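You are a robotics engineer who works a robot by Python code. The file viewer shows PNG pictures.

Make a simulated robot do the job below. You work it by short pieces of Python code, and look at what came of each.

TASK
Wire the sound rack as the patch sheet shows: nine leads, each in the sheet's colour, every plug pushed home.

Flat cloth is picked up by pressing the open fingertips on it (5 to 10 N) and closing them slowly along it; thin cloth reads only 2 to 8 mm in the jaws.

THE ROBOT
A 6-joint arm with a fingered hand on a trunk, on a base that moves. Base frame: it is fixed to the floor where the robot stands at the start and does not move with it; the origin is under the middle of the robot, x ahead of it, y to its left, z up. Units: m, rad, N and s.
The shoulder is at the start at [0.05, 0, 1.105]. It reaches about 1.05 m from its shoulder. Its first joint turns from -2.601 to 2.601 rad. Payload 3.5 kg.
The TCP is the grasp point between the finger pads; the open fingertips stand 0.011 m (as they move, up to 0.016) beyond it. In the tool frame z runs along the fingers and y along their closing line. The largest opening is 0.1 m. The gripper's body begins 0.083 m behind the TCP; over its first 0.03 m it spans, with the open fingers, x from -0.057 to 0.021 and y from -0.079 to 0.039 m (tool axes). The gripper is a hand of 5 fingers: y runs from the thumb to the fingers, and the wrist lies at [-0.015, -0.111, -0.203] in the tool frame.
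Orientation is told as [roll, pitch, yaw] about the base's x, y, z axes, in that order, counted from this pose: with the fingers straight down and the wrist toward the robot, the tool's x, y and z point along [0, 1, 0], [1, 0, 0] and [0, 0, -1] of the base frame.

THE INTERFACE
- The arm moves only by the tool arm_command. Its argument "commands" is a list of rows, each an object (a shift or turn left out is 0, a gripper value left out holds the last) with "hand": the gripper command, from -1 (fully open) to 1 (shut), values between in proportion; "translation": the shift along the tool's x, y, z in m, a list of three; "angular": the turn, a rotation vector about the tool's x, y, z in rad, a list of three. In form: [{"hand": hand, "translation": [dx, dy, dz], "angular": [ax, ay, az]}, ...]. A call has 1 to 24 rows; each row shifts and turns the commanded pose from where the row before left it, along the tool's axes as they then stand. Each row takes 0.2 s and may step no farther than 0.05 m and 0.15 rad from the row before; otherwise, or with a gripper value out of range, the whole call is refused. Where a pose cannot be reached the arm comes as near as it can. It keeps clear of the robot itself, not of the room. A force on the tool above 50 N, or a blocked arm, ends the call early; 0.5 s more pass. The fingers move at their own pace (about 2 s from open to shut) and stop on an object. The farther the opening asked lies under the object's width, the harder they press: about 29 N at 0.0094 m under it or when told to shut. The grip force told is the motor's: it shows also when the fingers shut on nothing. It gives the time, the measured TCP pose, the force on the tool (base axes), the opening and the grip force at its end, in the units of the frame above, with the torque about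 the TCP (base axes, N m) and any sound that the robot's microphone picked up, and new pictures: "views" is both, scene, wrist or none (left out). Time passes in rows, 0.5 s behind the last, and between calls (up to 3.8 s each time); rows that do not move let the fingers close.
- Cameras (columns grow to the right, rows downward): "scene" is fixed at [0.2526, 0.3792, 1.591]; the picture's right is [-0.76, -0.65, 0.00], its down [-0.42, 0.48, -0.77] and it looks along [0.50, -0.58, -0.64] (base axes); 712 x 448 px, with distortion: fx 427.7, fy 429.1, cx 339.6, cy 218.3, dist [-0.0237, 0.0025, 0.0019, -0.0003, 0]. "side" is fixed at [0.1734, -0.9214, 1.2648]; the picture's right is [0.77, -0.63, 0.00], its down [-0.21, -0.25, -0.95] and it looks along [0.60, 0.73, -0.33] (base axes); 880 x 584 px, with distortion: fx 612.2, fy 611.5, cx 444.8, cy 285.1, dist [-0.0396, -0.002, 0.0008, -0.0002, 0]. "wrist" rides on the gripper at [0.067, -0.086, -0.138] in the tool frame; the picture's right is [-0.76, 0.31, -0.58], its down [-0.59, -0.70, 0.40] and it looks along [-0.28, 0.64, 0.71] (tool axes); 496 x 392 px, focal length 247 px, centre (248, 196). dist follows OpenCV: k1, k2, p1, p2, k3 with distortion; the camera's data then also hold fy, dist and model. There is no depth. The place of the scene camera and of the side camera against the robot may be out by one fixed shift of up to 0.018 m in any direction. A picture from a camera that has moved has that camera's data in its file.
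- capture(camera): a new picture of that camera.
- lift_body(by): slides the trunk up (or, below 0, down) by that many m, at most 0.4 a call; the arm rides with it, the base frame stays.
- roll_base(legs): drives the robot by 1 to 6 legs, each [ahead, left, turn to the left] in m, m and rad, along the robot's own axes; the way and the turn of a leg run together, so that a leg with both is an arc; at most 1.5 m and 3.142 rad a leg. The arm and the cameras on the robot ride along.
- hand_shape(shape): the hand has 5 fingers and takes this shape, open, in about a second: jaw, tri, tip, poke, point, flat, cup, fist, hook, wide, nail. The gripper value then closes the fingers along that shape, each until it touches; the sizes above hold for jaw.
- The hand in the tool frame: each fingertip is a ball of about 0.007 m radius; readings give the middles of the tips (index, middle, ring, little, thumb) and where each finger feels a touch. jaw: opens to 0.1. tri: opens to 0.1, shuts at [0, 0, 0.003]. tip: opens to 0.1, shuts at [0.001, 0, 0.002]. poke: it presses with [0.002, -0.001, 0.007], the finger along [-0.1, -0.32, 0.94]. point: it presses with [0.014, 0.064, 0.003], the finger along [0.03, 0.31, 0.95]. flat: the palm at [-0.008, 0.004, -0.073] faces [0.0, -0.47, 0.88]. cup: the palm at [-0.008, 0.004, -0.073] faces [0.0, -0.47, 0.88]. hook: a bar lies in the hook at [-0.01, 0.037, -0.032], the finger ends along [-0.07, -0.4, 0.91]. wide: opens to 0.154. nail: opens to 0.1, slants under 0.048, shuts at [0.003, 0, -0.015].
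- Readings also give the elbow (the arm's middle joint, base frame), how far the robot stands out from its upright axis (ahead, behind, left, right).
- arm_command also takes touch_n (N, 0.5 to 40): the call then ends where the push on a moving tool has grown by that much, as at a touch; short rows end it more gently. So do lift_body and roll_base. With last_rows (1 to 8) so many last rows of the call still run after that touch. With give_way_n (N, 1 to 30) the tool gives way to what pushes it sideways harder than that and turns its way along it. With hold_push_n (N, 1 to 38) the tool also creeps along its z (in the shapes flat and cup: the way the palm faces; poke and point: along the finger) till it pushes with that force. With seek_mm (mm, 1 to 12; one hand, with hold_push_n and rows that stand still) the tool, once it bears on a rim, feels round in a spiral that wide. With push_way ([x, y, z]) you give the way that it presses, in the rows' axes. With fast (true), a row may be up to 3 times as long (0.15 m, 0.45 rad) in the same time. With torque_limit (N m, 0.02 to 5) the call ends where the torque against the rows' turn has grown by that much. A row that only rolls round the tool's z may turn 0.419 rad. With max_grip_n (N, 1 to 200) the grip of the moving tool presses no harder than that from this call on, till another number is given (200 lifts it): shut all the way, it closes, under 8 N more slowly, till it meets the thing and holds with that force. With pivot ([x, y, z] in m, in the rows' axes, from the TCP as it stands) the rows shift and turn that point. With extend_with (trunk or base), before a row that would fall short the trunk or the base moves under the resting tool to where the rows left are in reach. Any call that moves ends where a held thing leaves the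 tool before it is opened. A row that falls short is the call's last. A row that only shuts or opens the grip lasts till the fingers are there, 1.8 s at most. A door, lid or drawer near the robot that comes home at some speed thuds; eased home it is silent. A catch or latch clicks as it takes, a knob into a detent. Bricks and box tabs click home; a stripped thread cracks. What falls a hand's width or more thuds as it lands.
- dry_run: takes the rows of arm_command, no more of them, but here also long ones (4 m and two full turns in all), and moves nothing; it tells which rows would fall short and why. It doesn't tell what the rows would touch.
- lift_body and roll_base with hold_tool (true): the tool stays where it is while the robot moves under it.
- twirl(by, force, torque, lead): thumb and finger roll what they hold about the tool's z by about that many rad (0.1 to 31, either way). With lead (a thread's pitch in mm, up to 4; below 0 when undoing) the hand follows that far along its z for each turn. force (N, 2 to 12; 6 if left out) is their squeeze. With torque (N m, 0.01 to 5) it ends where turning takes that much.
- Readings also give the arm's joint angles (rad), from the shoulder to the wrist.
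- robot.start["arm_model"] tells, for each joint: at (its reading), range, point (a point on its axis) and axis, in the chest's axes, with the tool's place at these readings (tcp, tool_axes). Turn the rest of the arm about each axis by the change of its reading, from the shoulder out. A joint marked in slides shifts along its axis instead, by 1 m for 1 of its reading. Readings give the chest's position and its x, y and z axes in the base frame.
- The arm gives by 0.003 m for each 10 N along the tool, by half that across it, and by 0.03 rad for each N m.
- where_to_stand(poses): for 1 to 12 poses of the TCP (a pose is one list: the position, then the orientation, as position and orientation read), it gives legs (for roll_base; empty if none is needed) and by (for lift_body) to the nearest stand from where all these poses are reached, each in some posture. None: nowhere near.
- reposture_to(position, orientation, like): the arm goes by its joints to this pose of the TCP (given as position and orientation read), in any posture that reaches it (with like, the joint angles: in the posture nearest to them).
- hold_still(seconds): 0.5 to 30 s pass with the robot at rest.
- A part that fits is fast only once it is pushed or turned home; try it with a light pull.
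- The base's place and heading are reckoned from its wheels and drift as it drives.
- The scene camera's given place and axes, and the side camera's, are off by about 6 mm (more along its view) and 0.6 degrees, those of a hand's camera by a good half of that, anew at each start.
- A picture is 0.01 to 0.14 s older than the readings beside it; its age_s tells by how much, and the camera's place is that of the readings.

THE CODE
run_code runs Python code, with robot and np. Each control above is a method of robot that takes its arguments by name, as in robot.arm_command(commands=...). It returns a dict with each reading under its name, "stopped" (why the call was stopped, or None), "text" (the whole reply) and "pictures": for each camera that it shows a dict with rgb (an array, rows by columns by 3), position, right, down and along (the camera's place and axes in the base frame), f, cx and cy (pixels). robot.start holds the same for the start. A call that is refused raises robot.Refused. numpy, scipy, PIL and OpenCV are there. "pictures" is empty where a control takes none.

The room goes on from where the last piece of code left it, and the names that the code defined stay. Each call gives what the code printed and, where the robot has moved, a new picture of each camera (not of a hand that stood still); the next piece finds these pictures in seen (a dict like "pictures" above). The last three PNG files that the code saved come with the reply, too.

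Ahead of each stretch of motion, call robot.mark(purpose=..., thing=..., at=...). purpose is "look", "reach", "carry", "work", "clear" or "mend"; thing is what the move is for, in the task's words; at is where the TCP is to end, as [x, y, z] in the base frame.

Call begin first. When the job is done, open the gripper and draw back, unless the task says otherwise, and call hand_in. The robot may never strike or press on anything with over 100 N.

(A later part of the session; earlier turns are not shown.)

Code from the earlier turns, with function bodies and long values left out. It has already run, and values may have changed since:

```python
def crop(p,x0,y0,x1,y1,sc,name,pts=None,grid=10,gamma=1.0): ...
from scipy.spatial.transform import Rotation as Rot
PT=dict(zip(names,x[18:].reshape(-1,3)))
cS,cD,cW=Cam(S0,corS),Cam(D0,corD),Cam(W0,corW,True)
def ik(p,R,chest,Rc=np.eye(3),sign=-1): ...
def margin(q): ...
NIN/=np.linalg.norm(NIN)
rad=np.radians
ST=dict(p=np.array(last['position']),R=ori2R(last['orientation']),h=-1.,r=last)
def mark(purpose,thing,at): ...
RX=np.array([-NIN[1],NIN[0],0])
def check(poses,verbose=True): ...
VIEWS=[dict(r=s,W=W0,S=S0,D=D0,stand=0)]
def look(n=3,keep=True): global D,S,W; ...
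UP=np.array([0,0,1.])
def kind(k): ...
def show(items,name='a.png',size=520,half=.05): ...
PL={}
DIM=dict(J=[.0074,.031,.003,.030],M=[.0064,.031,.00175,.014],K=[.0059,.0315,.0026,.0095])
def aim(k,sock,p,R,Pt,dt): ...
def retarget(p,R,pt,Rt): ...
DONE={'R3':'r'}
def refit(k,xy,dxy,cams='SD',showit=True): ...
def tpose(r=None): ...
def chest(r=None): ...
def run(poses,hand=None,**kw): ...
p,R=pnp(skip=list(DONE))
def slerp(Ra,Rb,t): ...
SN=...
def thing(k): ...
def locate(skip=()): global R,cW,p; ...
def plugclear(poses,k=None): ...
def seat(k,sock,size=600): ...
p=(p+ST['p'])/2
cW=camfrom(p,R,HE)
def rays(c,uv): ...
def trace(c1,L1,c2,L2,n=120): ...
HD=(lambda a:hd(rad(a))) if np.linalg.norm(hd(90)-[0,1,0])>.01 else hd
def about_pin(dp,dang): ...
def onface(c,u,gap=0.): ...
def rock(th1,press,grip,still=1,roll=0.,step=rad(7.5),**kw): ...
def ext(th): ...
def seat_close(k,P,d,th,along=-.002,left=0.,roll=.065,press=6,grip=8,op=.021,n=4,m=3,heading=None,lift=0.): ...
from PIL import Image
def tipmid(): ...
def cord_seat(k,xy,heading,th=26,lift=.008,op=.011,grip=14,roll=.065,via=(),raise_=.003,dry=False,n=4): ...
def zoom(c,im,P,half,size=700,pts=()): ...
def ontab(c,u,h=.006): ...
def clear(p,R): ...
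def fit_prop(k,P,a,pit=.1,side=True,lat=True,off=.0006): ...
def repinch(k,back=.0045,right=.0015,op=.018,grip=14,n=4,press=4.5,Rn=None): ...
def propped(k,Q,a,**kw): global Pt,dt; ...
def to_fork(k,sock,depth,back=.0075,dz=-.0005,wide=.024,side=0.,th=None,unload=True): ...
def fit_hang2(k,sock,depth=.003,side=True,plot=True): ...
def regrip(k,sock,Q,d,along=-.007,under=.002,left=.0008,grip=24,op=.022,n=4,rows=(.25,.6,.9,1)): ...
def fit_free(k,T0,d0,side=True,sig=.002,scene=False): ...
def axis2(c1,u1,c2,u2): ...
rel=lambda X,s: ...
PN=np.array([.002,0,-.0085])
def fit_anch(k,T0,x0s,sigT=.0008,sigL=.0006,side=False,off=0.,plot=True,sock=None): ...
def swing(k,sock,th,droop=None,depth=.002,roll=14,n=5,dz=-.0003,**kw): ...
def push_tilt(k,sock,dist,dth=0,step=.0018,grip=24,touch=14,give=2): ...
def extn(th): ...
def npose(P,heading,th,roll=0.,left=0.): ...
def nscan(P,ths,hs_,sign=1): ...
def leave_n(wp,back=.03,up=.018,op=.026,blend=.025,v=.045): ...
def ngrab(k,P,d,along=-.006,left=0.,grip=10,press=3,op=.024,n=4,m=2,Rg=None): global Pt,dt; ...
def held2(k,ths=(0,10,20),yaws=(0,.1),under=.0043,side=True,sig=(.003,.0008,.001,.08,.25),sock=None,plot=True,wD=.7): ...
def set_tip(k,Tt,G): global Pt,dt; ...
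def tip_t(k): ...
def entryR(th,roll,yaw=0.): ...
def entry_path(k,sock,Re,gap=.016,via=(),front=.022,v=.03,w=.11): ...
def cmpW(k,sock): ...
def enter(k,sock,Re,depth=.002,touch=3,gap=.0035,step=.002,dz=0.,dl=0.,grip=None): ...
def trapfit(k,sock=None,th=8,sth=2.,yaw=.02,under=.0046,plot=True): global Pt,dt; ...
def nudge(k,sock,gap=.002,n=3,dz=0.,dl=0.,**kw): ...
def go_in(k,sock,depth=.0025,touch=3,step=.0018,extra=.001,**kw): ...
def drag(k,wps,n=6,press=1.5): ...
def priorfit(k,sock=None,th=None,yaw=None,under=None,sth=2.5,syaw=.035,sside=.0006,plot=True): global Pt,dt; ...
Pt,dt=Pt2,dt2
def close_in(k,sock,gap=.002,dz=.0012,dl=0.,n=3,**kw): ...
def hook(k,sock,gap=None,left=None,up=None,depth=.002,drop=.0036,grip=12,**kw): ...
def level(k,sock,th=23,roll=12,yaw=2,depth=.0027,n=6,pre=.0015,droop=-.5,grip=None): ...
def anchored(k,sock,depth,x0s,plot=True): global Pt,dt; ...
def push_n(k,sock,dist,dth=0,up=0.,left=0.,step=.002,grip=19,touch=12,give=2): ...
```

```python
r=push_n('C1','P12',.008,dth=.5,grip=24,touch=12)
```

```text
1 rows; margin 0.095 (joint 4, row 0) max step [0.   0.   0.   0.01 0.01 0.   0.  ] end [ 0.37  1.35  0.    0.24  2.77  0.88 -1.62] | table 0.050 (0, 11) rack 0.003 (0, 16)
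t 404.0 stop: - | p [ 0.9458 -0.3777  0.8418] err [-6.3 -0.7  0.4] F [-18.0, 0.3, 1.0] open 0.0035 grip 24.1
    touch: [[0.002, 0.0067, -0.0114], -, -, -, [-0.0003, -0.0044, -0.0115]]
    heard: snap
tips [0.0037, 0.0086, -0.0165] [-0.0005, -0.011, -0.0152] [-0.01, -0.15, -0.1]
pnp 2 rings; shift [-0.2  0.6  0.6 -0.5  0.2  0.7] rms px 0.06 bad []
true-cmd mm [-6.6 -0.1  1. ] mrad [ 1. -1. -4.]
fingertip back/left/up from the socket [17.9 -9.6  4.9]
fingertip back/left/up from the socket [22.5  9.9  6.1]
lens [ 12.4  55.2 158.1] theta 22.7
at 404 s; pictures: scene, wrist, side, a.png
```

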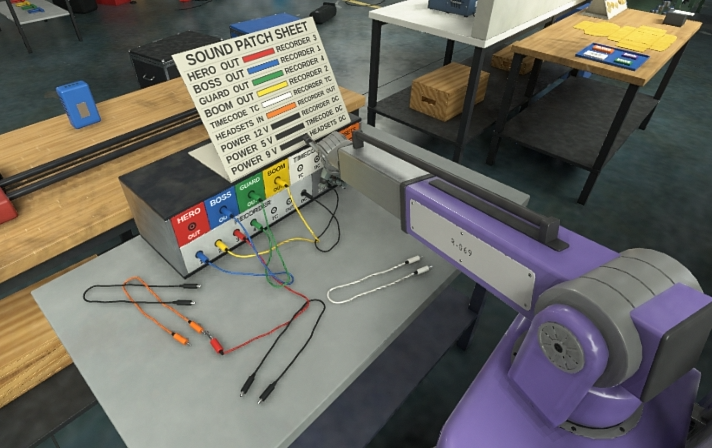

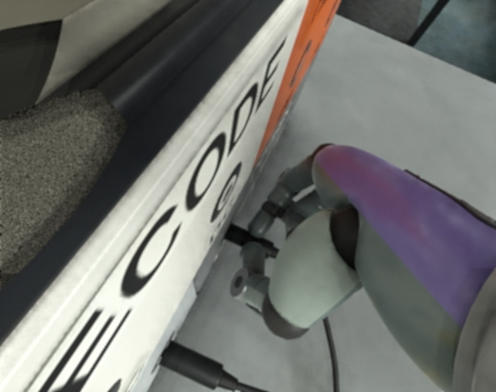

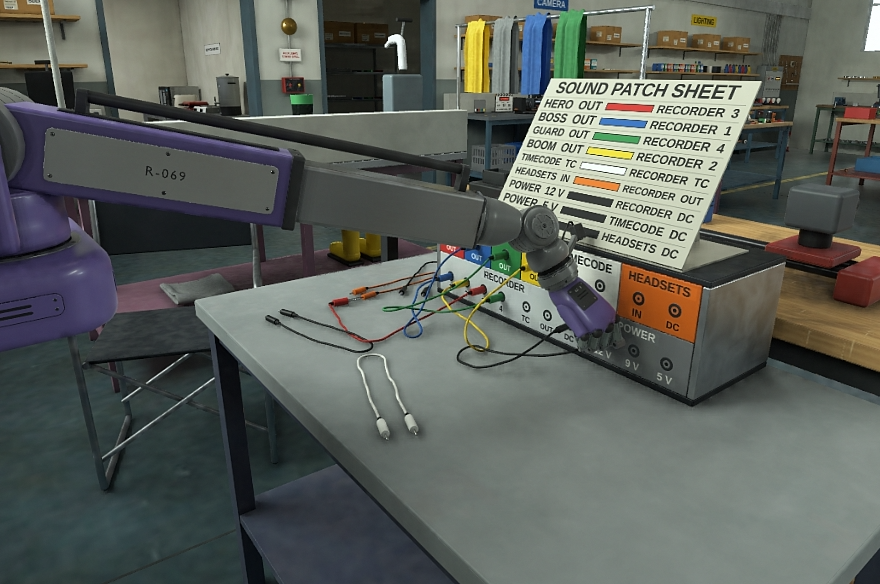

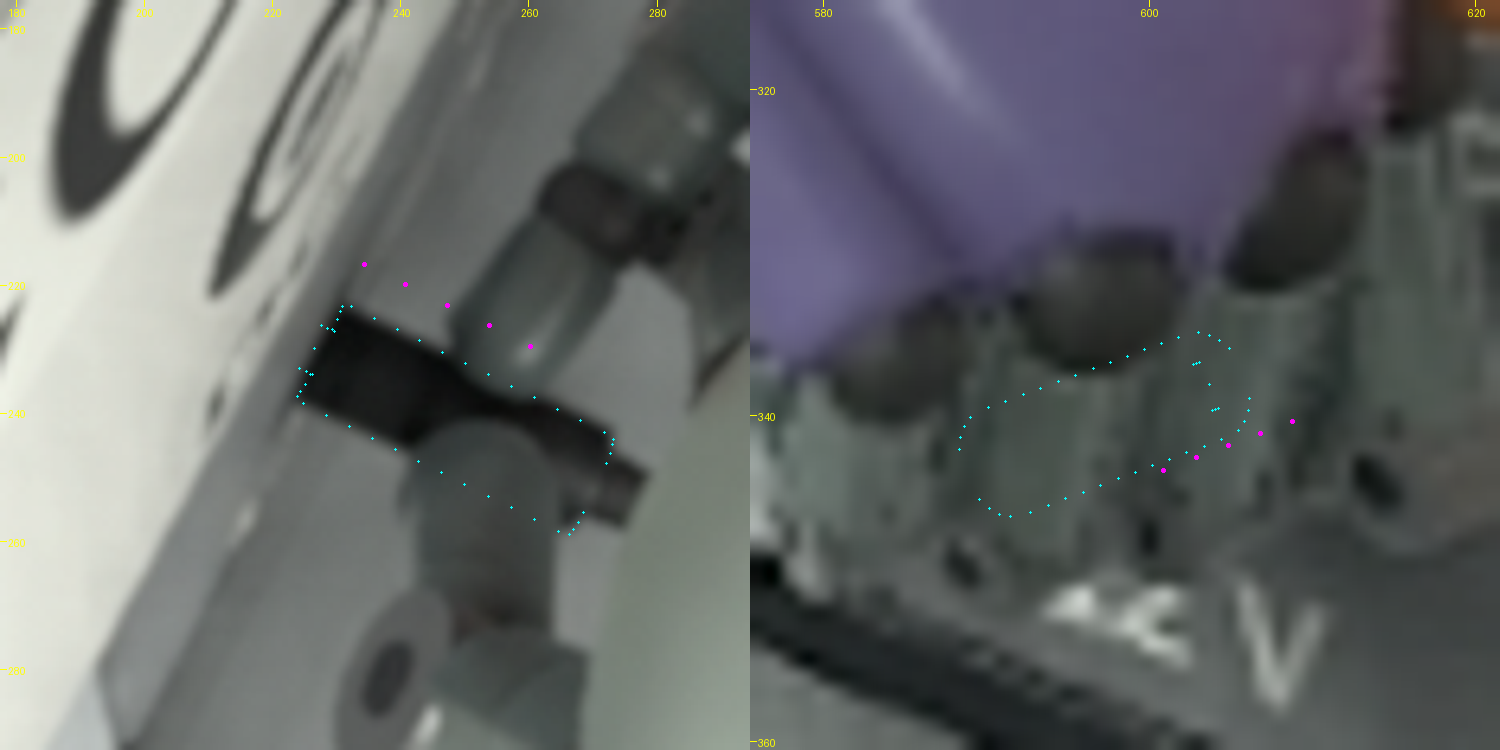

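```python
DONE['P12']='C'
print([(i,round(v['r']['time'],1)) for i,v in enumerate(VIEWS)][-16:])
def vpose(i):
    return tpose(VIEWS[i]['r'])
idx=[i for i,v in enumerate(VIEWS) if round(v['r']['time'],1) in (371.0,393.1,394.9,402.8)]
print(idx)
T_=[]
for i in idx:
    q,Rq=vpose(i);u=cD.proj(q+Rq@[0,0,-.07]);T_.append(np.array(crop(VIEWS[i]['D']['rgb'],round(u[0])-48,round(u[1])-55,round(u[0])+48,round(u[1])+55,8,None,grid=10,gamma=.7)))
Image.fromarray(np.vstack([np.hstack(T_[:2]),np.hstack(T_[2:4])])).save('a.png')
crop(VIEWS[idx[2]]['W']['rgb'],200,130,496,392,5,'b.png',grid=10,gamma=.7);
```

```text
[(131, 378.9), (132, 380.3), (133, 381.6), (134, 381.6), (135, 386.0), (136, 388.6), (137, 390.5), (138, 390.5), (139, 393.1), (140, 394.9), (141, 397.3), (142, 398.4), (143, 399.5), (144, 401.2), (145, 402.8), (146, 404.0)]
[127, 139, 140, 145]
at 404 s; pictures: a.png, b.png
```

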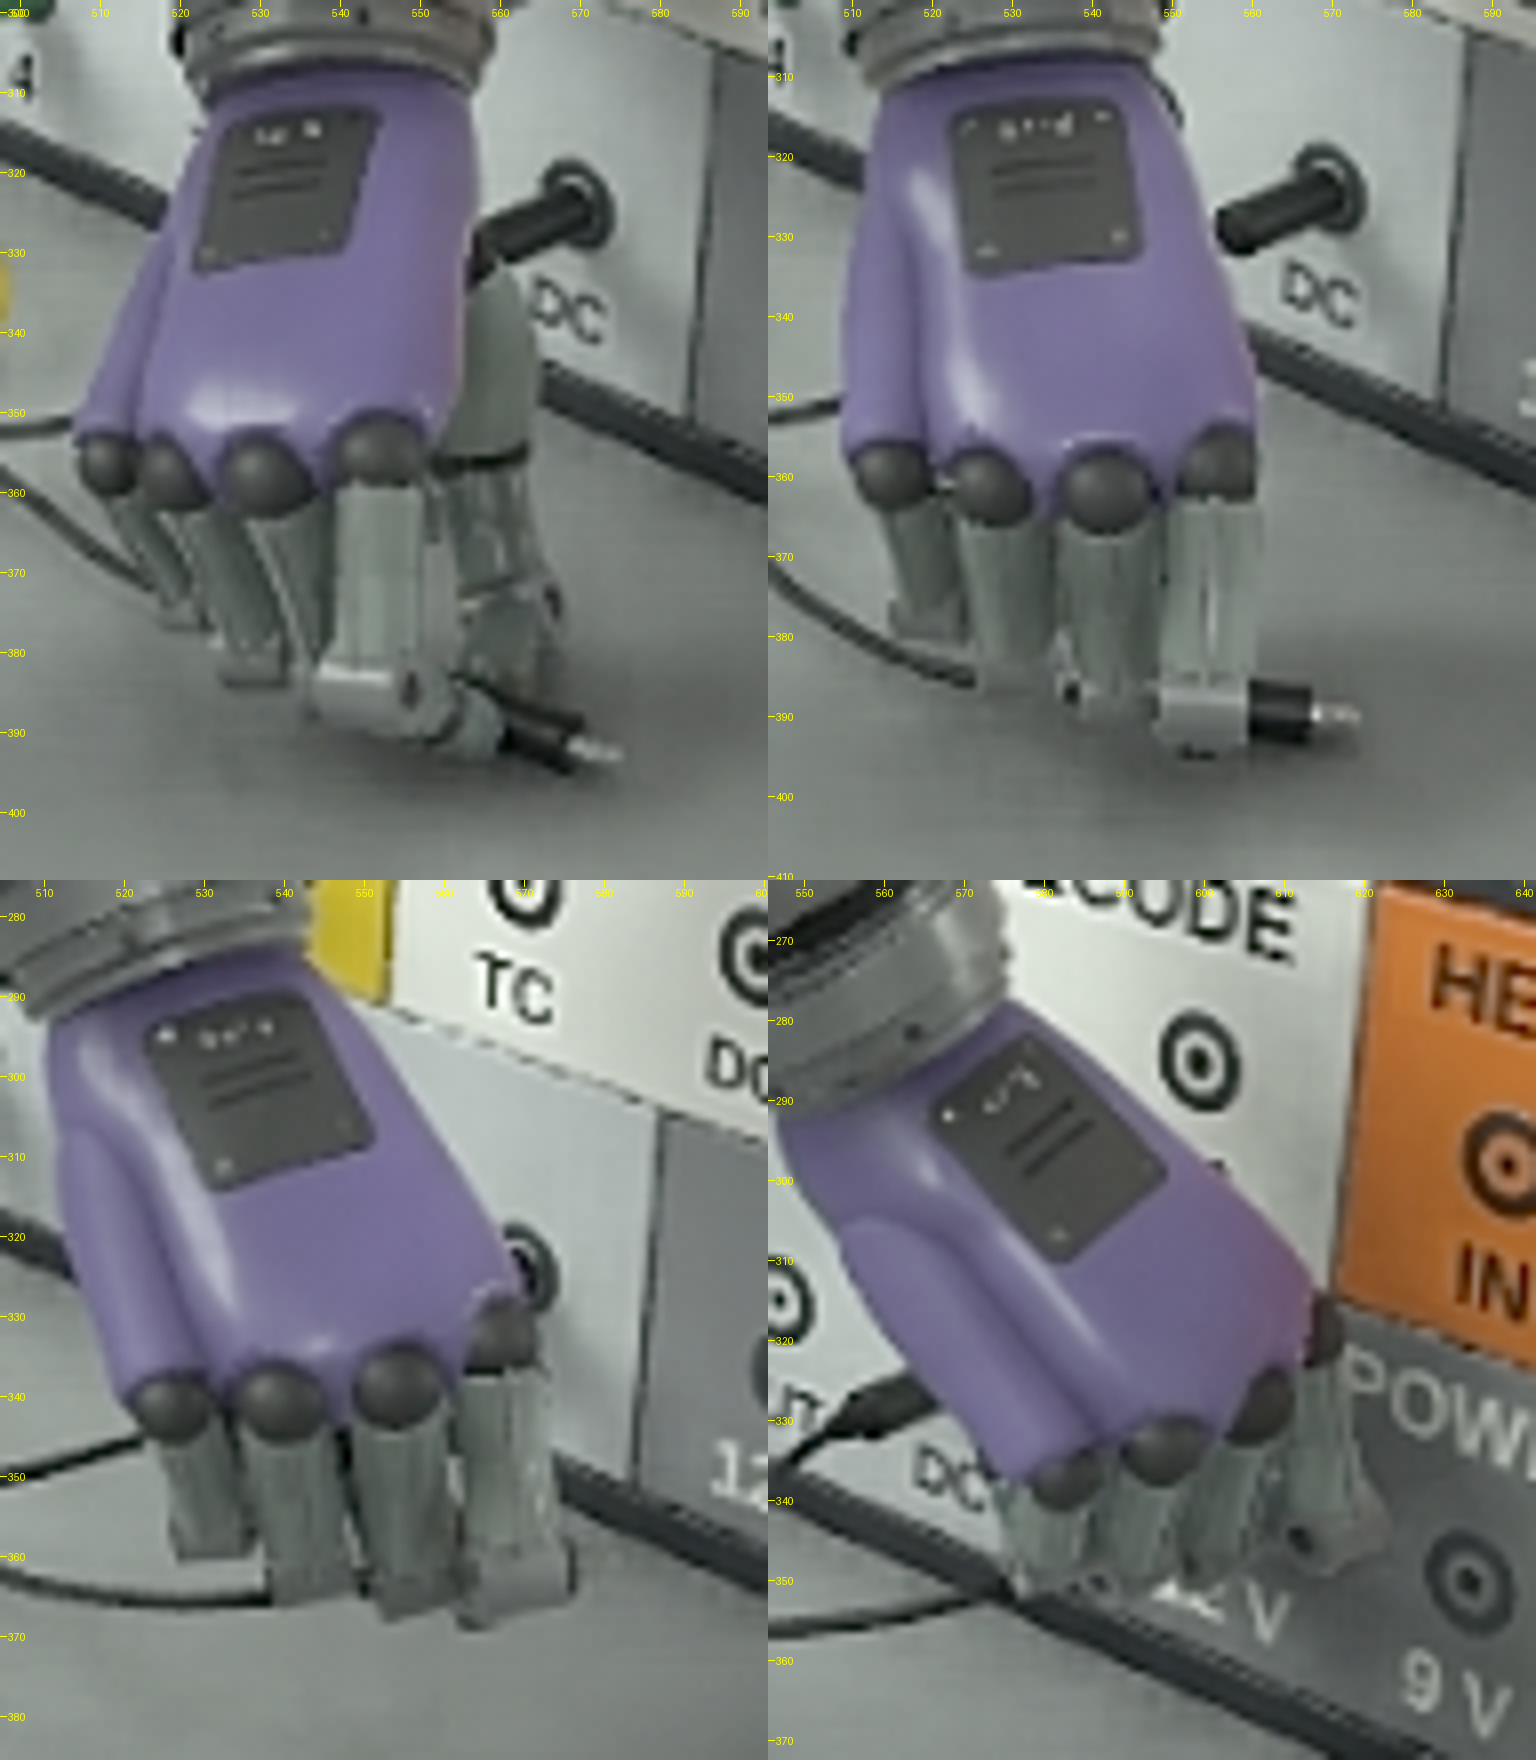

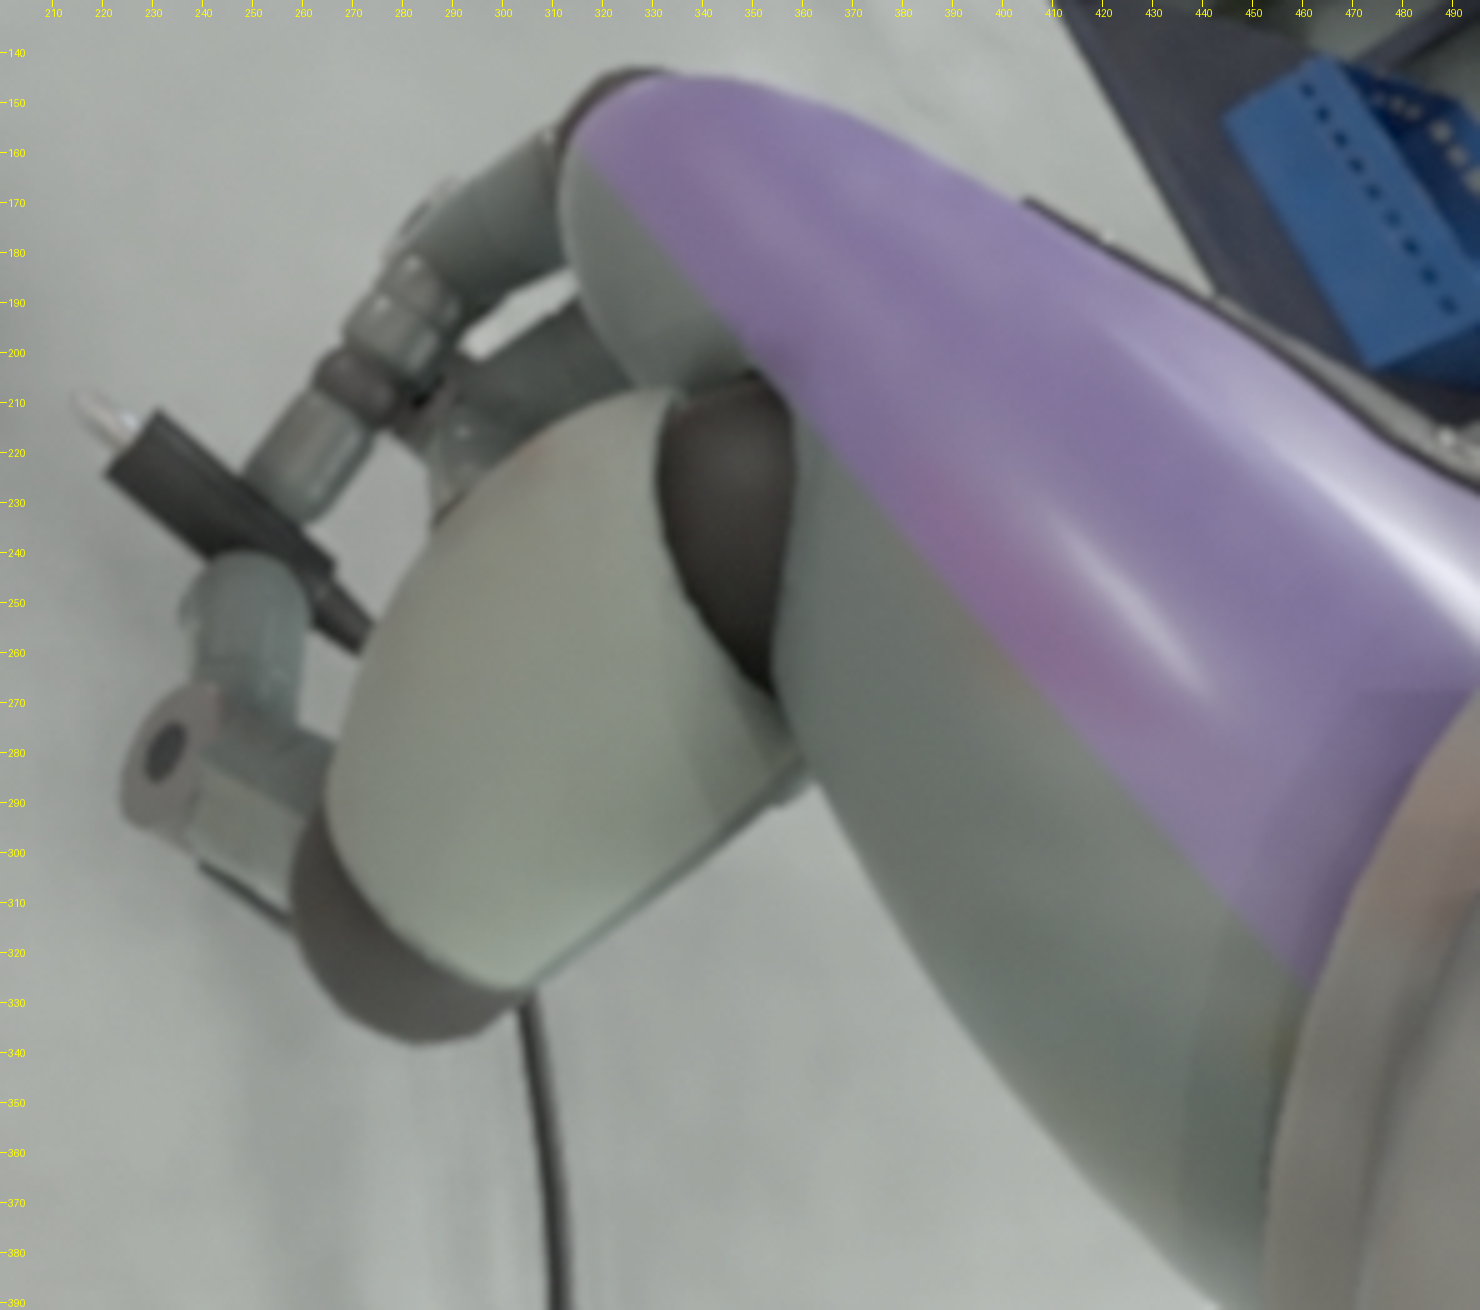

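```python
def tool_pt(obs):
    A=np.zeros((3,3));b=np.zeros(3);L=[]
    for i,u in obs:
        if i=='W': q,Rq=p,R;c=cW
        else: q,Rq=vpose(i);c=cD
        o=Rq.T@(c.t-q);d=Rq.T@rays(c,[u])[0];M=np.eye(3)-np.outer(d,d);w=4 if i=='W' else 1;A+=w*M;b+=w*M@o;L.append((M,o))
    x=np.linalg.solve(A,b);return x,[round(float(np.linalg.norm(M@(x-o)))*1e3,1) for M,o in L]
OB=dict(iPIP=[(127,(543,386)),(139,(553.5,389.5)),(140,(568.5,364.5)),(145,(616,343.5)),('W',(288,183))],
iMCP=[(127,(545.5,355)),(139,(556,358.5)),(140,(567.5,332)),(145,(612.5,318.5)),('W',(328,163))],
mMCP=[(127,(531,358)),(139,(542,362)),(140,(554,339)),(145,(606,328))],rMCP=[(127,(519,358)),(139,(527,361)),(140,(539.5,341)),(145,(594.5,334))],
lMCP=[(127,(510.5,356)),(139,(514.5,360)),(140,(526,341)),(145,(582,337))],mPIP=[(139,(542,387)),(140,(556,363)),(145,(604,348))],
rPIP=[(127,(529,382)),(139,(529,383.5)),(140,(542.5,362.5)),(145,(592,349))],lPIP=[(127,(520,375)),(139,(519.5,378)),(140,(530.5,358)),(145,(580,349))],
tIPhub=[('W',(232.5,280)),(127,(566.5,373.5))],tMCP=[('W',(287,305)),(127,(557,355))],tCMC=[('W',(350,235)),(127,(553,332))],
flange=[(127,(540,303)),(139,(529,305)),(140,(524,282)),(145,(560,277))])
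JP={}
for n,o in OB.items(): JP[n],e=tool_pt(o);print(n,JP[n],e)
```

```text
iPIP [ 0.0023  0.0423 -0.0347] [1.8, 1.5, 2.3, 2.0, 0.7]
iMCP [ 0.0107  0.0255 -0.0769] [0.9, 0.2, 3.8, 1.5, 1.2]
mMCP [-0.0103  0.0324 -0.0771] [1.1, 0.5, 1.7, 0.6]
rMCP [-0.0317  0.0281 -0.0787] [0.4, 1.1, 1.9, 0.9]
lMCP [-0.0496  0.0192 -0.0799] [1.1, 0.7, 1.9, 1.0]
mPIP [-0.0145  0.0321 -0.0351] [1.1, 1.4, 1.1]
rPIP [-0.0314  0.0211 -0.0367] [1.1, 2.5, 1.5, 0.7]
lPIP [-0.0466  0.012  -0.0446] [1.0, 0.3, 1.9, 1.3]
tIPhub [ 0.0099 -0.0337 -0.0212] [0.2, 0.8]
tMCP [-0.0034 -0.0433 -0.052 ] [0.4, 1.7]
tCMC [ 0.0099 -0.0286 -0.0935] [0.4, 1.5]
flange [-0.0142 -0.0562 -0.1355] [3.3, 2.7, 0.7, 1.4]
at 404 s; pictures: none, as the robot has not moved
```

```python
HSn=np.array([[.004,.0097,-.0153,.008],[.0035,-.011,-.015,.008],[.003,.025,-.024,.0075],[.002,.042,-.0347,.009],[.006,.034,-.056,.008],[.0107,.0255,-.077,.011],
[-.0145,.032,-.035,.009],[-.031,.021,-.037,.009],[-.047,.012,-.045,.008],[-.0103,.032,-.077,.011],[-.032,.028,-.079,.011],[-.05,.019,-.08,.010],
[.001,-.033,-.022,.011],[-.002,-.043,-.052,.012],[.003,-.037,-.072,.017],[.007,-.029,-.094,.015],[.0706,-.094,-.147,.014],
[.005,.002,-.098,.017],[-.04,0,-.1,.018],[-.015,-.005,-.105,.025],[-.015,-.04,-.122,.028],[-.015,-.068,-.14,.033],[.04,-.083,-.143,.008],[-.008,-.014,-.04,.008],[-.023,-.018,-.047,.008],[-.032,-.017,-.055,.008],[-.015,-.111,-.203,.048]])
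HS=HSn
KR=lambda sk:.0074 if sk in('R1','R2','R3','R4','HERO','BOSS','GUARD','BOOM') else .0064 if sk in('RTC','TTC','ROUT','HIN') else .0056
def pcl2(q,Rq,socks):
    C=HS[:,:3]@Rq.T+q;best=(9,None,None)
    for sk in socks:
        e=C-PT[sk];a=-e@NIN;rr=np.linalg.norm(e+a[:,None]*NIN,axis=1)
        g=np.minimum(np.hypot(np.maximum(a-.0315,0),np.maximum(rr-KR(sk),0)),np.hypot(np.maximum(a-.042,0),np.maximum(rr-.004,0)))-HS[:,3]
        if g.min()<best[0]: best=(g.min(),sk,int(g.argmin()))
    return best
def pcl(q,Rq): return pcl2(q,Rq,DONE)[0]
def sscan(sk,extra,ths,rolls,yaws,back=.020,sign=1):
    print(sk,'with',extra);socks=list(DONE)+extra
    for yw in yaws:
      for th in ths:
        o=''
        for ro in rolls:
            Rg=entryR(th,ro,yw);pg=PT[sk]-NIN*back-Rg@PN;m=margin(ik(pg,Rg,*chest(),sign));g=pcl2(pg,Rg,socks)
            o+=' |r%3d m%5.2f rack%3.0f pl%3.0f %-4s/%2d'%(ro,m[0],clear(pg,Rg)[1][2:].min()*1e3,g[0]*1e3,g[1],g[2])
        print('y%3d t%3d'%(yw,th),o)
PN=np.array([.002,-.0005,-.0108])
sscan('RTC',[],[20,24,28],[-10,0,10,20],[0,5])
sscan('RTC',['ROUT'],[24,28],[-10,0,10,20],[0,5],sign=-1)
sscan('ROUT',[],[24,28],[-10,0,10,20],[0,5],sign=-1)
sscan('ROUT',['RTC','TTC'],[24,28],[-10,0,10,20],[0,5],sign=-1)
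sscan('TTC',[],[15,22],[-10,0,10],[0])
sscan('P9',['HIN','TDC'],[24],[-10,0,10,20],[0],sign=-1);sscan('P9',[],[24],[-10,0,10,20],[0],sign=-1);sscan('P5',['P9','HIN'],[24],[-10,0,10,20],[0],sign=-1)
sscan('TDC',['TTC','HIN'],[15,22],[-10,0,10],[0],sign=-1);sscan('HIN',['TDC','HDC'],[15,22],[-10,0,10],[0],sign=-1);sscan('HDC',['HIN'],[15,22],[-10,0,10],[0],sign=-1)
```

```text
RTC with []
y  0 t 20  |r-10 m 0.54 rack-12 pl  3 BOOM/ 5 |r  0 m 0.46 rack -7 pl -0 BOOM/17 |r 10 m 0.26 rack -1 pl-10 BOOM/17 |r 20 m 0.05 rack  3 pl -6 BOOM/17
y  0 t 24  |r-10 m 0.59 rack -1 pl  5 BOOM/ 5 |r  0 m 0.49 rack  2 pl  3 BOOM/17 |r 10 m 0.28 rack  9 pl -4 BOOM/17 |r 20 m 0.07 rack 13 pl -1 BOOM/17
y  0 t 28  |r-10 m 0.59 rack  9 pl  8 BOOM/ 5 |r  0 m 0.53 rack 11 pl  7 BOOM/17 |r 10 m 0.31 rack 15 pl  2 BOOM/17 |r 20 m 0.09 rack 15 pl  4 BOOM/17
y  5 t 20  |r-10 m 0.60 rack -1 pl  2 BOOM/ 5 |r  0 m 0.45 rack -1 pl -2 BOOM/17 |r 10 m 0.23 rack  4 pl-12 BOOM/17 |r 20 m 0.02 rack  6 pl -5 BOOM/17
y  5 t 24  |r-10 m 0.60 rack  9 pl  4 BOOM/ 5 |r  0 m 0.48 rack  9 pl  1 BOOM/17 |r 10 m 0.25 rack 14 pl -6 BOOM/17 |r 20 m 0.03 rack 14 pl -2 BOOM/17
y  5 t 28  |r-10 m 0.59 rack 16 pl  7 BOOM/ 5 |r  0 m 0.51 rack 16 pl  5 BOOM/17 |r 10 m 0.28 rack 15 pl -0 BOOM/17 |r 20 m 0.04 rack 15 pl  3 BOOM/17
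RTC with ['ROUT']
y  0 t 24  |r-10 m 0.59 rack -1 pl  5 BOOM/ 5 |r  0 m 0.62 rack  2 pl  3 BOOM/17 |r 10 m 0.64 rack  9 pl -4 BOOM/17 |r 20 m 0.64 rack 13 pl -6 ROUT/ 3
y  0 t 28  |r-10 m 0.59 rack  9 pl  8 BOOM/ 5 |r  0 m 0.62 rack 11 pl  7 BOOM/17 |r 10 m 0.65 rack 15 pl  1 ROUT/ 3 |r 20 m 0.67 rack 15 pl -6 ROUT/ 3
y  5 t 24  |r-10 m 0.60 rack  9 pl  4 BOOM/ 5 |r  0 m 0.64 rack  9 pl  1 BOOM/17 |r 10 m 0.66 rack 14 pl -6 BOOM/17 |r 20 m 0.66 rack 14 pl -6 ROUT/ 3
y  5 t 28  |r-10 m 0.59 rack 16 pl  7 BOOM/ 5 |r  0 m 0.62 rack 16 pl  5 BOOM/17 |r 10 m 0.65 rack 15 pl -0 BOOM/17 |r 20 m 0.66 rack 15 pl -7 ROUT/ 3
ROUT with []
y  0 t 24  |r-10 m 0.59 rack -1 pl  1 BOOM/15 |r  0 m 0.61 rack  2 pl -5 BOOM/15 |r 10 m 0.62 rack  9 pl  2 BOOM/15 |r 20 m 0.61 rack 13 pl -5 RDC / 3
y  0 t 28  |r-10 m 0.59 rack  9 pl  6 BOOM/15 |r  0 m 0.63 rack 11 pl  1 BOOM/15 |r 10 m 0.65 rack 15 pl  2 RDC / 3 |r 20 m 0.66 rack 15 pl -5 RDC / 3
y  5 t 24  |r-10 m 0.60 rack  9 pl  2 BOOM/15 |r  0 m 0.64 rack  9 pl -2 BOOM/15 |r 10 m 0.64 rack 14 pl  2 RDC / 3 |r 20 m 0.62 rack 14 pl -6 RDC / 3
y  5 t 28  |r-10 m 0.59 rack 16 pl  7 BOOM/15 |r  0 m 0.62 rack 16 pl  3 BOOM/15 |r 10 m 0.65 rack 15 pl  1 RDC / 3 |r 20 m 0.67 rack 15 pl -6 RDC / 3
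ROUT with ['RTC', 'TTC']
y  0 t 24  |r-10 m 0.59 rack -1 pl  1 BOOM/15 |r  0 m 0.61 rack  2 pl -5 BOOM/15 |r 10 m 0.62 rack  9 pl  2 BOOM/15 |r 20 m 0.61 rack 13 pl -5 RDC / 3
y  0 t 28  |r-10 m 0.59 rack  9 pl  4 RTC /12 |r  0 m 0.63 rack 11 pl  1 BOOM/15 |r 10 m 0.65 rack 15 pl  2 RDC / 3 |r 20 m 0.66 rack 15 pl -5 RDC / 3
y  5 t 24  |r-10 m 0.60 rack  9 pl  2 BOOM/15 |r  0 m 0.64 rack  9 pl -2 BOOM/15 |r 10 m 0.64 rack 14 pl  2 RDC / 3 |r 20 m 0.62 rack 14 pl -6 RDC / 3
y  5 t 28  |r-10 m 0.59 rack 16 pl  5 RTC /12 |r  0 m 0.62 rack 16 pl  3 BOOM/15 |r 10 m 0.65 rack 15 pl  1 RDC / 3 |r 20 m 0.67 rack 15 pl -6 RDC / 3
TTC with []
y  0 t 15  |r-10 m 0.55 rack 13 pl 25 BOOM/13 |r  0 m 0.38 rack 13 pl 31 BOOM/12 |r 10 m 0.18 rack 13 pl 35 BOOM/12
y  0 t 22  |r-10 m 0.61 rack 14 pl 25 BOOM/13 |r  0 m 0.40 rack 14 pl 31 BOOM/12 |r 10 m 0.19 rack 14 pl 35 BOOM/12
P9 with ['HIN', 'TDC']
y  0 t 24  |r-10 m 0.43 rack -1 pl -3 HIN /17 |r  0 m 0.41 rack  2 pl -5 HIN /17 |r 10 m 0.38 rack  9 pl -3 HIN /15 |r 20 m 0.32 rack 13 pl -8 HIN /15
P9 with []
y  0 t 24  |r-10 m 0.43 rack -1 pl 10 P12 /12 |r  0 m 0.41 rack  2 pl 13 P12 /12 |r 10 m 0.38 rack  9 pl 17 P12 /12 |r 20 m 0.32 rack 13 pl 22 P12 /12
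P5 with ['P9', 'HIN']
y  0 t 24  |r-10 m 0.33 rack -1 pl  8 HIN /15 |r  0 m 0.30 rack  2 pl 13 P9  /12 |r 10 m 0.25 rack  9 pl 17 P9  /12 |r 20 m 0.19 rack 13 pl 22 P9  /12
TDC with ['TTC', 'HIN']
y  0 t 15  |r-10 m 0.50 rack 13 pl 13 TTC /12 |r  0 m 0.49 rack 13 pl 16 TTC /12 |r 10 m 0.45 rack 13 pl 19 HIN / 3
y  0 t 22  |r-10 m 0.60 rack 14 pl 13 TTC /12 |r  0 m 0.58 rack 14 pl 16 TTC /12 |r 10 m 0.55 rack 14 pl 18 HIN / 3
HIN with ['TDC', 'HDC']
y  0 t 15  |r-10 m 0.41 rack 13 pl 24 TDC /13 |r  0 m 0.38 rack 13 pl 17 HDC / 3 |r 10 m 0.33 rack 13 pl  9 HDC / 3
y  0 t 22  |r-10 m 0.50 rack 14 pl 23 TDC /13 |r  0 m 0.47 rack 14 pl 16 HDC / 3 |r 10 m 0.43 rack 14 pl  9 HDC / 3
HDC with ['HIN']
y  0 t 15  |r-10 m 0.31 rack 13 pl 13 HIN /12 |r  0 m 0.26 rack 13 pl 16 HIN /12 |r 10 m 0.20 rack 13 pl 20 HIN /12
y  0 t 22  |r-10 m 0.39 rack 14 pl 13 HIN /12 |r  0 m 0.35 rack 14 pl 16 HIN /12 |r 10 m 0.29 rack 14 pl 20 HIN /12
at 404 s; pictures: none, as the robot has not moved
```

```python
look()
crop(D['rgb'],400,245,580,385,8,'a.png',grid=10,gamma=.75);crop(S['rgb'],230,165,350,300,10,'b.png',grid=10,gamma=.75)
it=refit('w1',[.598,-.330],HD(-113)[:2],'SD')+refit('w2',[.562,-.315],HD(-113)[:2],'SD');show(it,'c.png',size=400)
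for k in('w1','w2'):
    P,d=PL[k];print(k,np.degrees(np.arctan2(d[1],d[0])));nscan(P-d*.006,[5,10,15],[-115,-108,-100,-90])
print(kind('w1'),thing('w1'),thing('w2'),SN)
```

```text
w1 [ 0.5986 -0.3299  0.8067] [-0.3886 -0.9214  0.    ]
w2 [ 0.5618 -0.3147  0.8067] [-0.3756 -0.9268  0.    ]
w1 -112.86992595738674
                  -115              -108              -100               -90
  5    -0.16/4  199 200  -0.10/4  198 193  -0.03/4  200 187   0.05/4  205 184
 10    -0.10/4  193 187  -0.04/4  194 181   0.02/4  198 178   0.10/4  206 179
 15    -0.05/4  187 174   0.01/4  190 170   0.08/4  196 170   0.16/4  207 174
w2 -112.06052931342848
                  -115              -108              -100               -90
  5    -0.16/4  236 226  -0.10/4  236 220  -0.03/4  238 216   0.05/4  243 215
 10    -0.10/4  230 214  -0.04/4  232 210   0.02/4  235 208   0.10/4  243 211
 15    -0.05/4  224 202   0.01/4  227 200   0.08/4  233 201   0.16/4  244 208
M white lead, first plug white lead, first plug {'HERO': 'HERO OUT', 'BOSS': 'BOSS OUT', 'GUARD': 'GUARD OUT', 'BOOM': 'BOOM OUT', 'TTC': 'TIMECODE TC', 'TDC': 'TIMECODE DC', 'HIN': 'HEADSETS IN', 'HDC': 'HEADSETS DC', 'R1': 'RECORDER 1', 'R2': 'RECORDER 2', 'R3': 'RECORDER 3', 'R4': 'RECORDER 4', 'RTC': 'RECORDER TC', 'ROUT': 'RECORDER OUT', 'RDC': 'RECORDER DC', 'P12': 'POWER 12 V', 'P9': 'POWER 9 V', 'P5': 'POWER 5 V'}
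at 404 s; pictures: a.png, b.png, c.png
```

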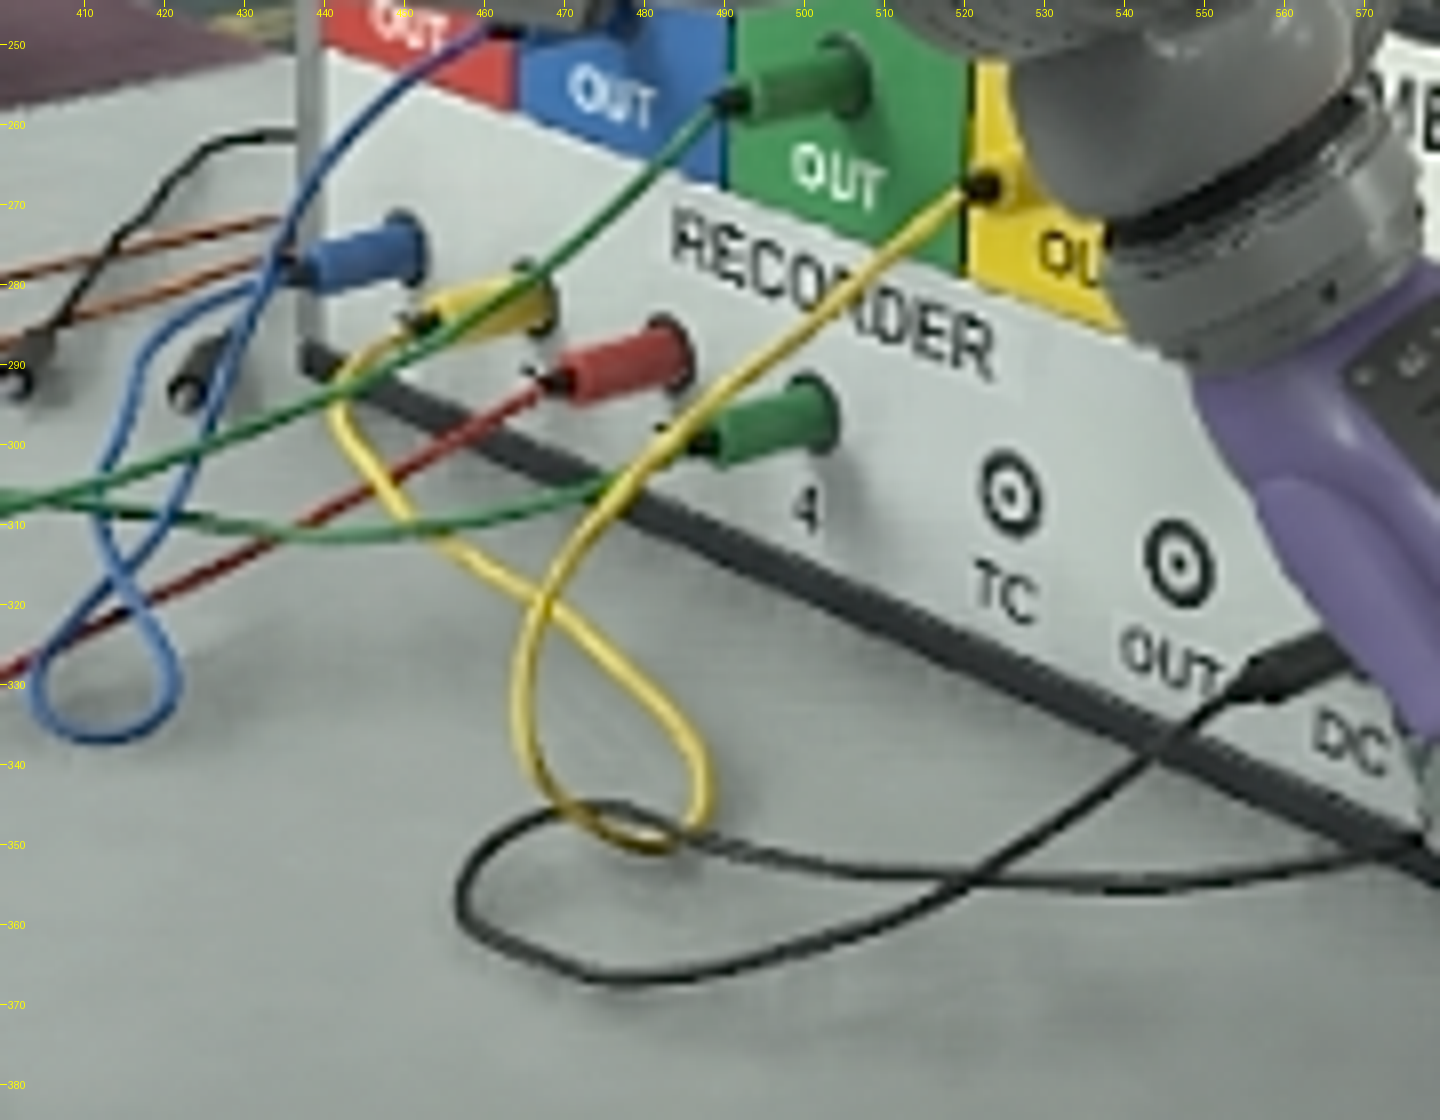

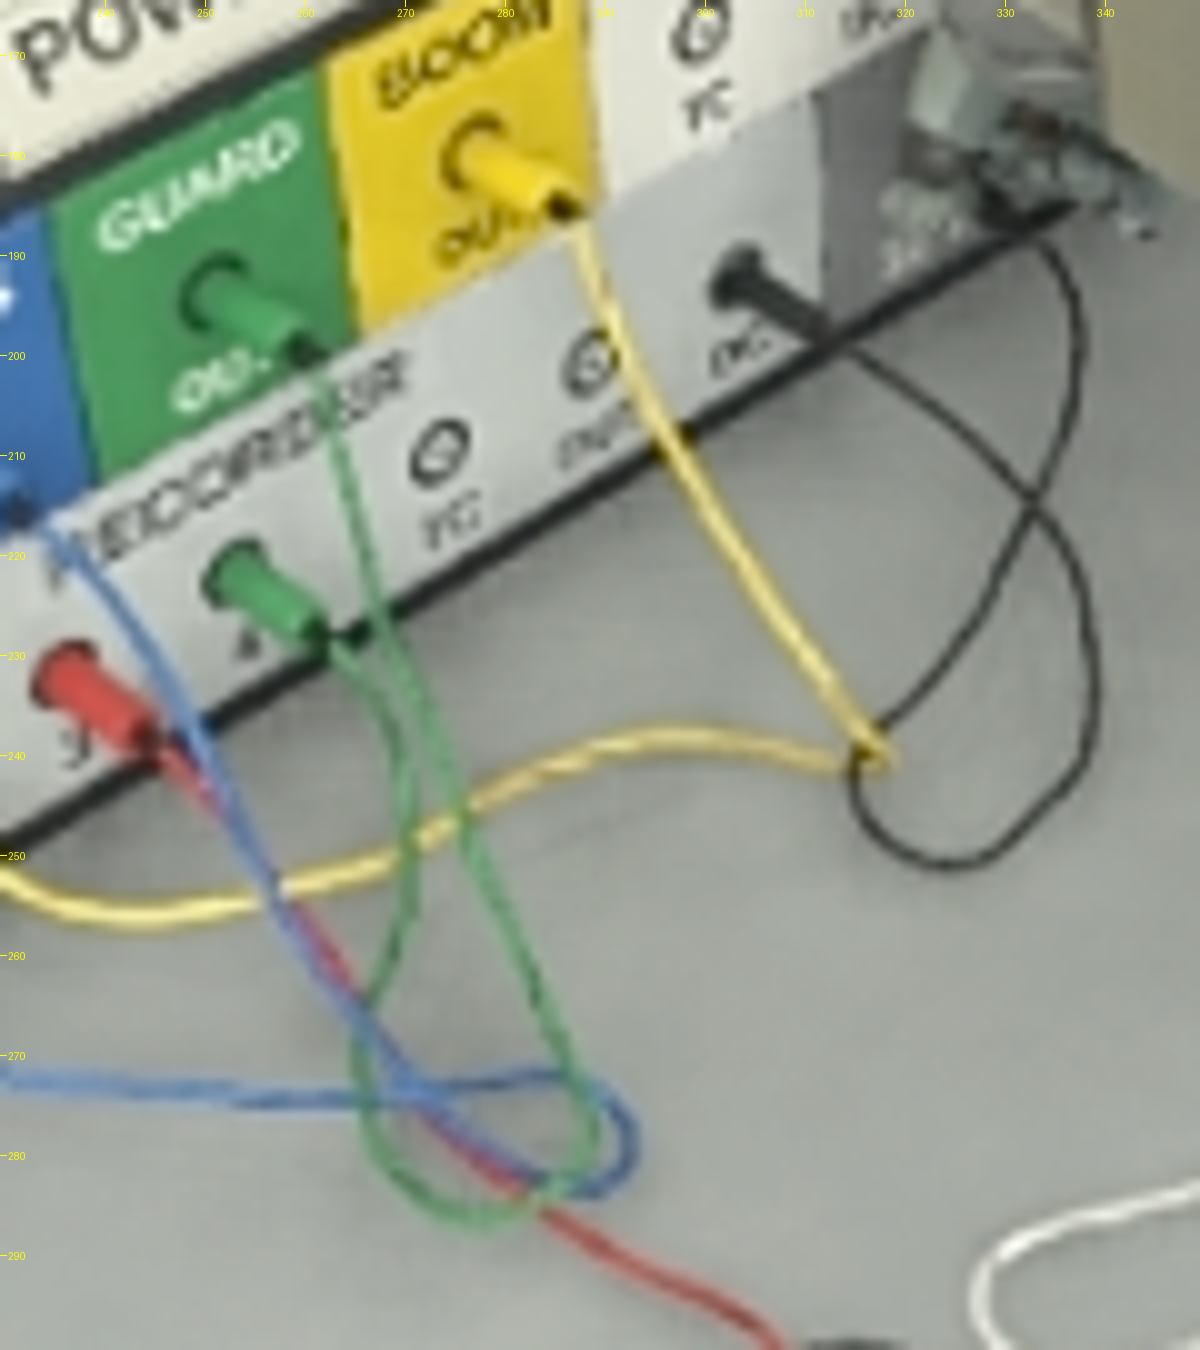

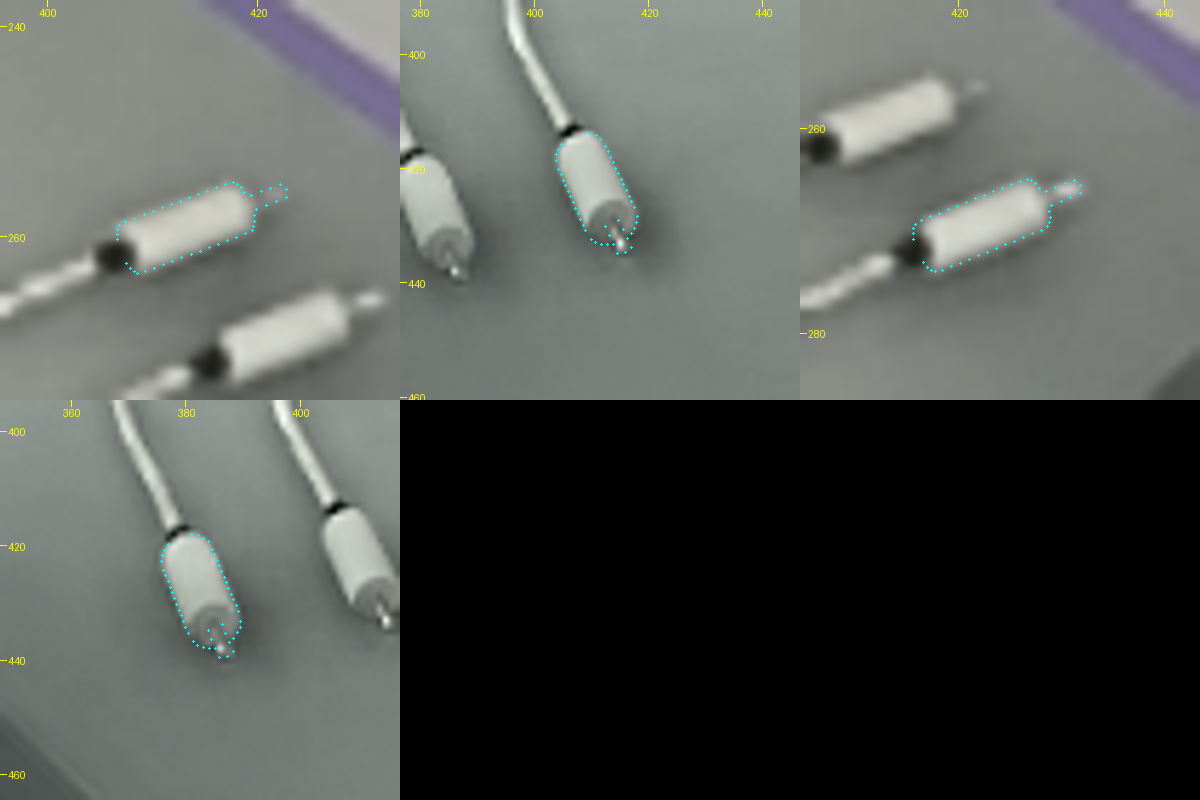

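```python
Y=trace(cS,[(287,187),(292,200),(299,214),(308,227),(318,239.5),(313,241),(305,239),(297,238),(285,241),(272,247),(258,253),(243,256)],cD,[(519,269),(505,282),(490,294),(478,306),(469,318),(464.5,330),(466,340),(472,347),(481,351),(487,346),(485,337),(476,327),(466,319),(454,312),(446,303),(441,296)])
print(Y[::max(1,len(Y)//22)].round(3))
G=trace(cS,[(261,203),(266,222),(275,245),(284,266),(289,278),(285,283),(277,286.5),(269,283),(265.5,272),(267,263),(270.5,250),(269,237),(263,229)],cD,[(488,258),(475,271),(460,283),(440,294),(420,302),(400,307),(385,309.5),(392,306),(410,308),(425,310),(445,311.5),(465,308),(484,301)])
print(G[::max(1,len(G)//12)].round(3))
Cc=trace(cS,[(314,199),(325,207),(334,217),(339,232),(337,242),(330,249),(324,251),(317,247),(315,241),(320,236),(328,224),(334,213),(337.5,199),(334,189)],cD,[(552,333),(540,342),(522,354),(505,361),(490,365),(477,367),(463,363),(457,357),(461,350),(471,345.5),(485,349),(505,353),(540,355),(575,351)])
print(Cc[::max(1,len(Cc)//14)].round(3))
print(PT['RTC'],PT['BOOM'])
```

```text
[[ 0.926 -0.214  0.939  0.   ]
 [ 0.914 -0.209  0.929  0.001]
 [ 0.902 -0.204  0.917  0.   ]
 [ 0.887 -0.2    0.908  0.001]
 [ 0.874 -0.196  0.899  0.001]
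 [ 0.86  -0.194  0.888  0.   ]
 [ 0.845 -0.193  0.878  0.001]
 [ 0.831 -0.193  0.867  0.001]
 [ 0.821 -0.195  0.855  0.001]
 [ 0.813 -0.2    0.841  0.   ]
 [ 0.816 -0.205  0.826  0.002]
 [ 0.824 -0.214  0.815  0.002]
 [ 0.84  -0.212  0.804  0.001]
 [ 0.858 -0.205  0.803  0.001]
 [ 0.871 -0.191  0.809  0.001]
 [ 0.876 -0.175  0.815  0.   ]
 [ 0.879 -0.153  0.822  0.   ]
 [ 0.887 -0.137  0.818  0.   ]
 [ 0.885 -0.118  0.825  0.   ]
 [ 0.894 -0.103  0.819  0.   ]
 [ 0.904 -0.089  0.814  0.   ]
 [ 0.899 -0.075  0.821  0.003]
 [ 0.887 -0.067  0.835  0.001]
 [ 0.884 -0.055  0.845  0.   ]
 [ 0.89  -0.039  0.847  0.001]]
[[ 0.93  -0.128  0.938  0.004]
 [ 0.909 -0.117  0.915  0.001]
 [ 0.884 -0.106  0.895  0.002]
 [ 0.854 -0.093  0.88   0.001]
 [ 0.824 -0.08   0.868  0.   ]
 [ 0.793 -0.067  0.861  0.001]
 [ 0.761 -0.052  0.855  0.002]
 [ 0.763 -0.026  0.845  0.001]
 [ 0.793 -0.018  0.842  0.   ]
 [ 0.824 -0.036  0.836  0.001]
 [ 0.848 -0.063  0.834  0.001]
 [ 0.87  -0.091  0.836  0.001]
 [ 0.897 -0.114  0.844  0.   ]]
[[ 0.92  -0.305  0.849  0.003]
 [ 0.889 -0.307  0.842  0.001]
 [ 0.86  -0.305  0.833  0.001]
 [ 0.833 -0.296  0.824  0.   ]
 [ 0.81  -0.281  0.815  0.001]
 [ 0.793 -0.259  0.806  0.   ]
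 [ 0.788 -0.231  0.802  0.001]
 [ 0.794 -0.203  0.805  0.   ]
 [ 0.82  -0.203  0.815  0.001]
 [ 0.829 -0.233  0.819  0.   ]
 [ 0.838 -0.265  0.821  0.   ]
 [ 0.848 -0.295  0.826  0.001]
 [ 0.86  -0.324  0.832  0.001]
 [ 0.874 -0.349  0.839  0.001]
 [ 0.894 -0.368  0.843  0.   ]]
[ 0.9691 -0.1954  0.852 ] [ 0.9681 -0.2174  0.9401]
at 404 s; pictures: none, as the robot has not moved
```

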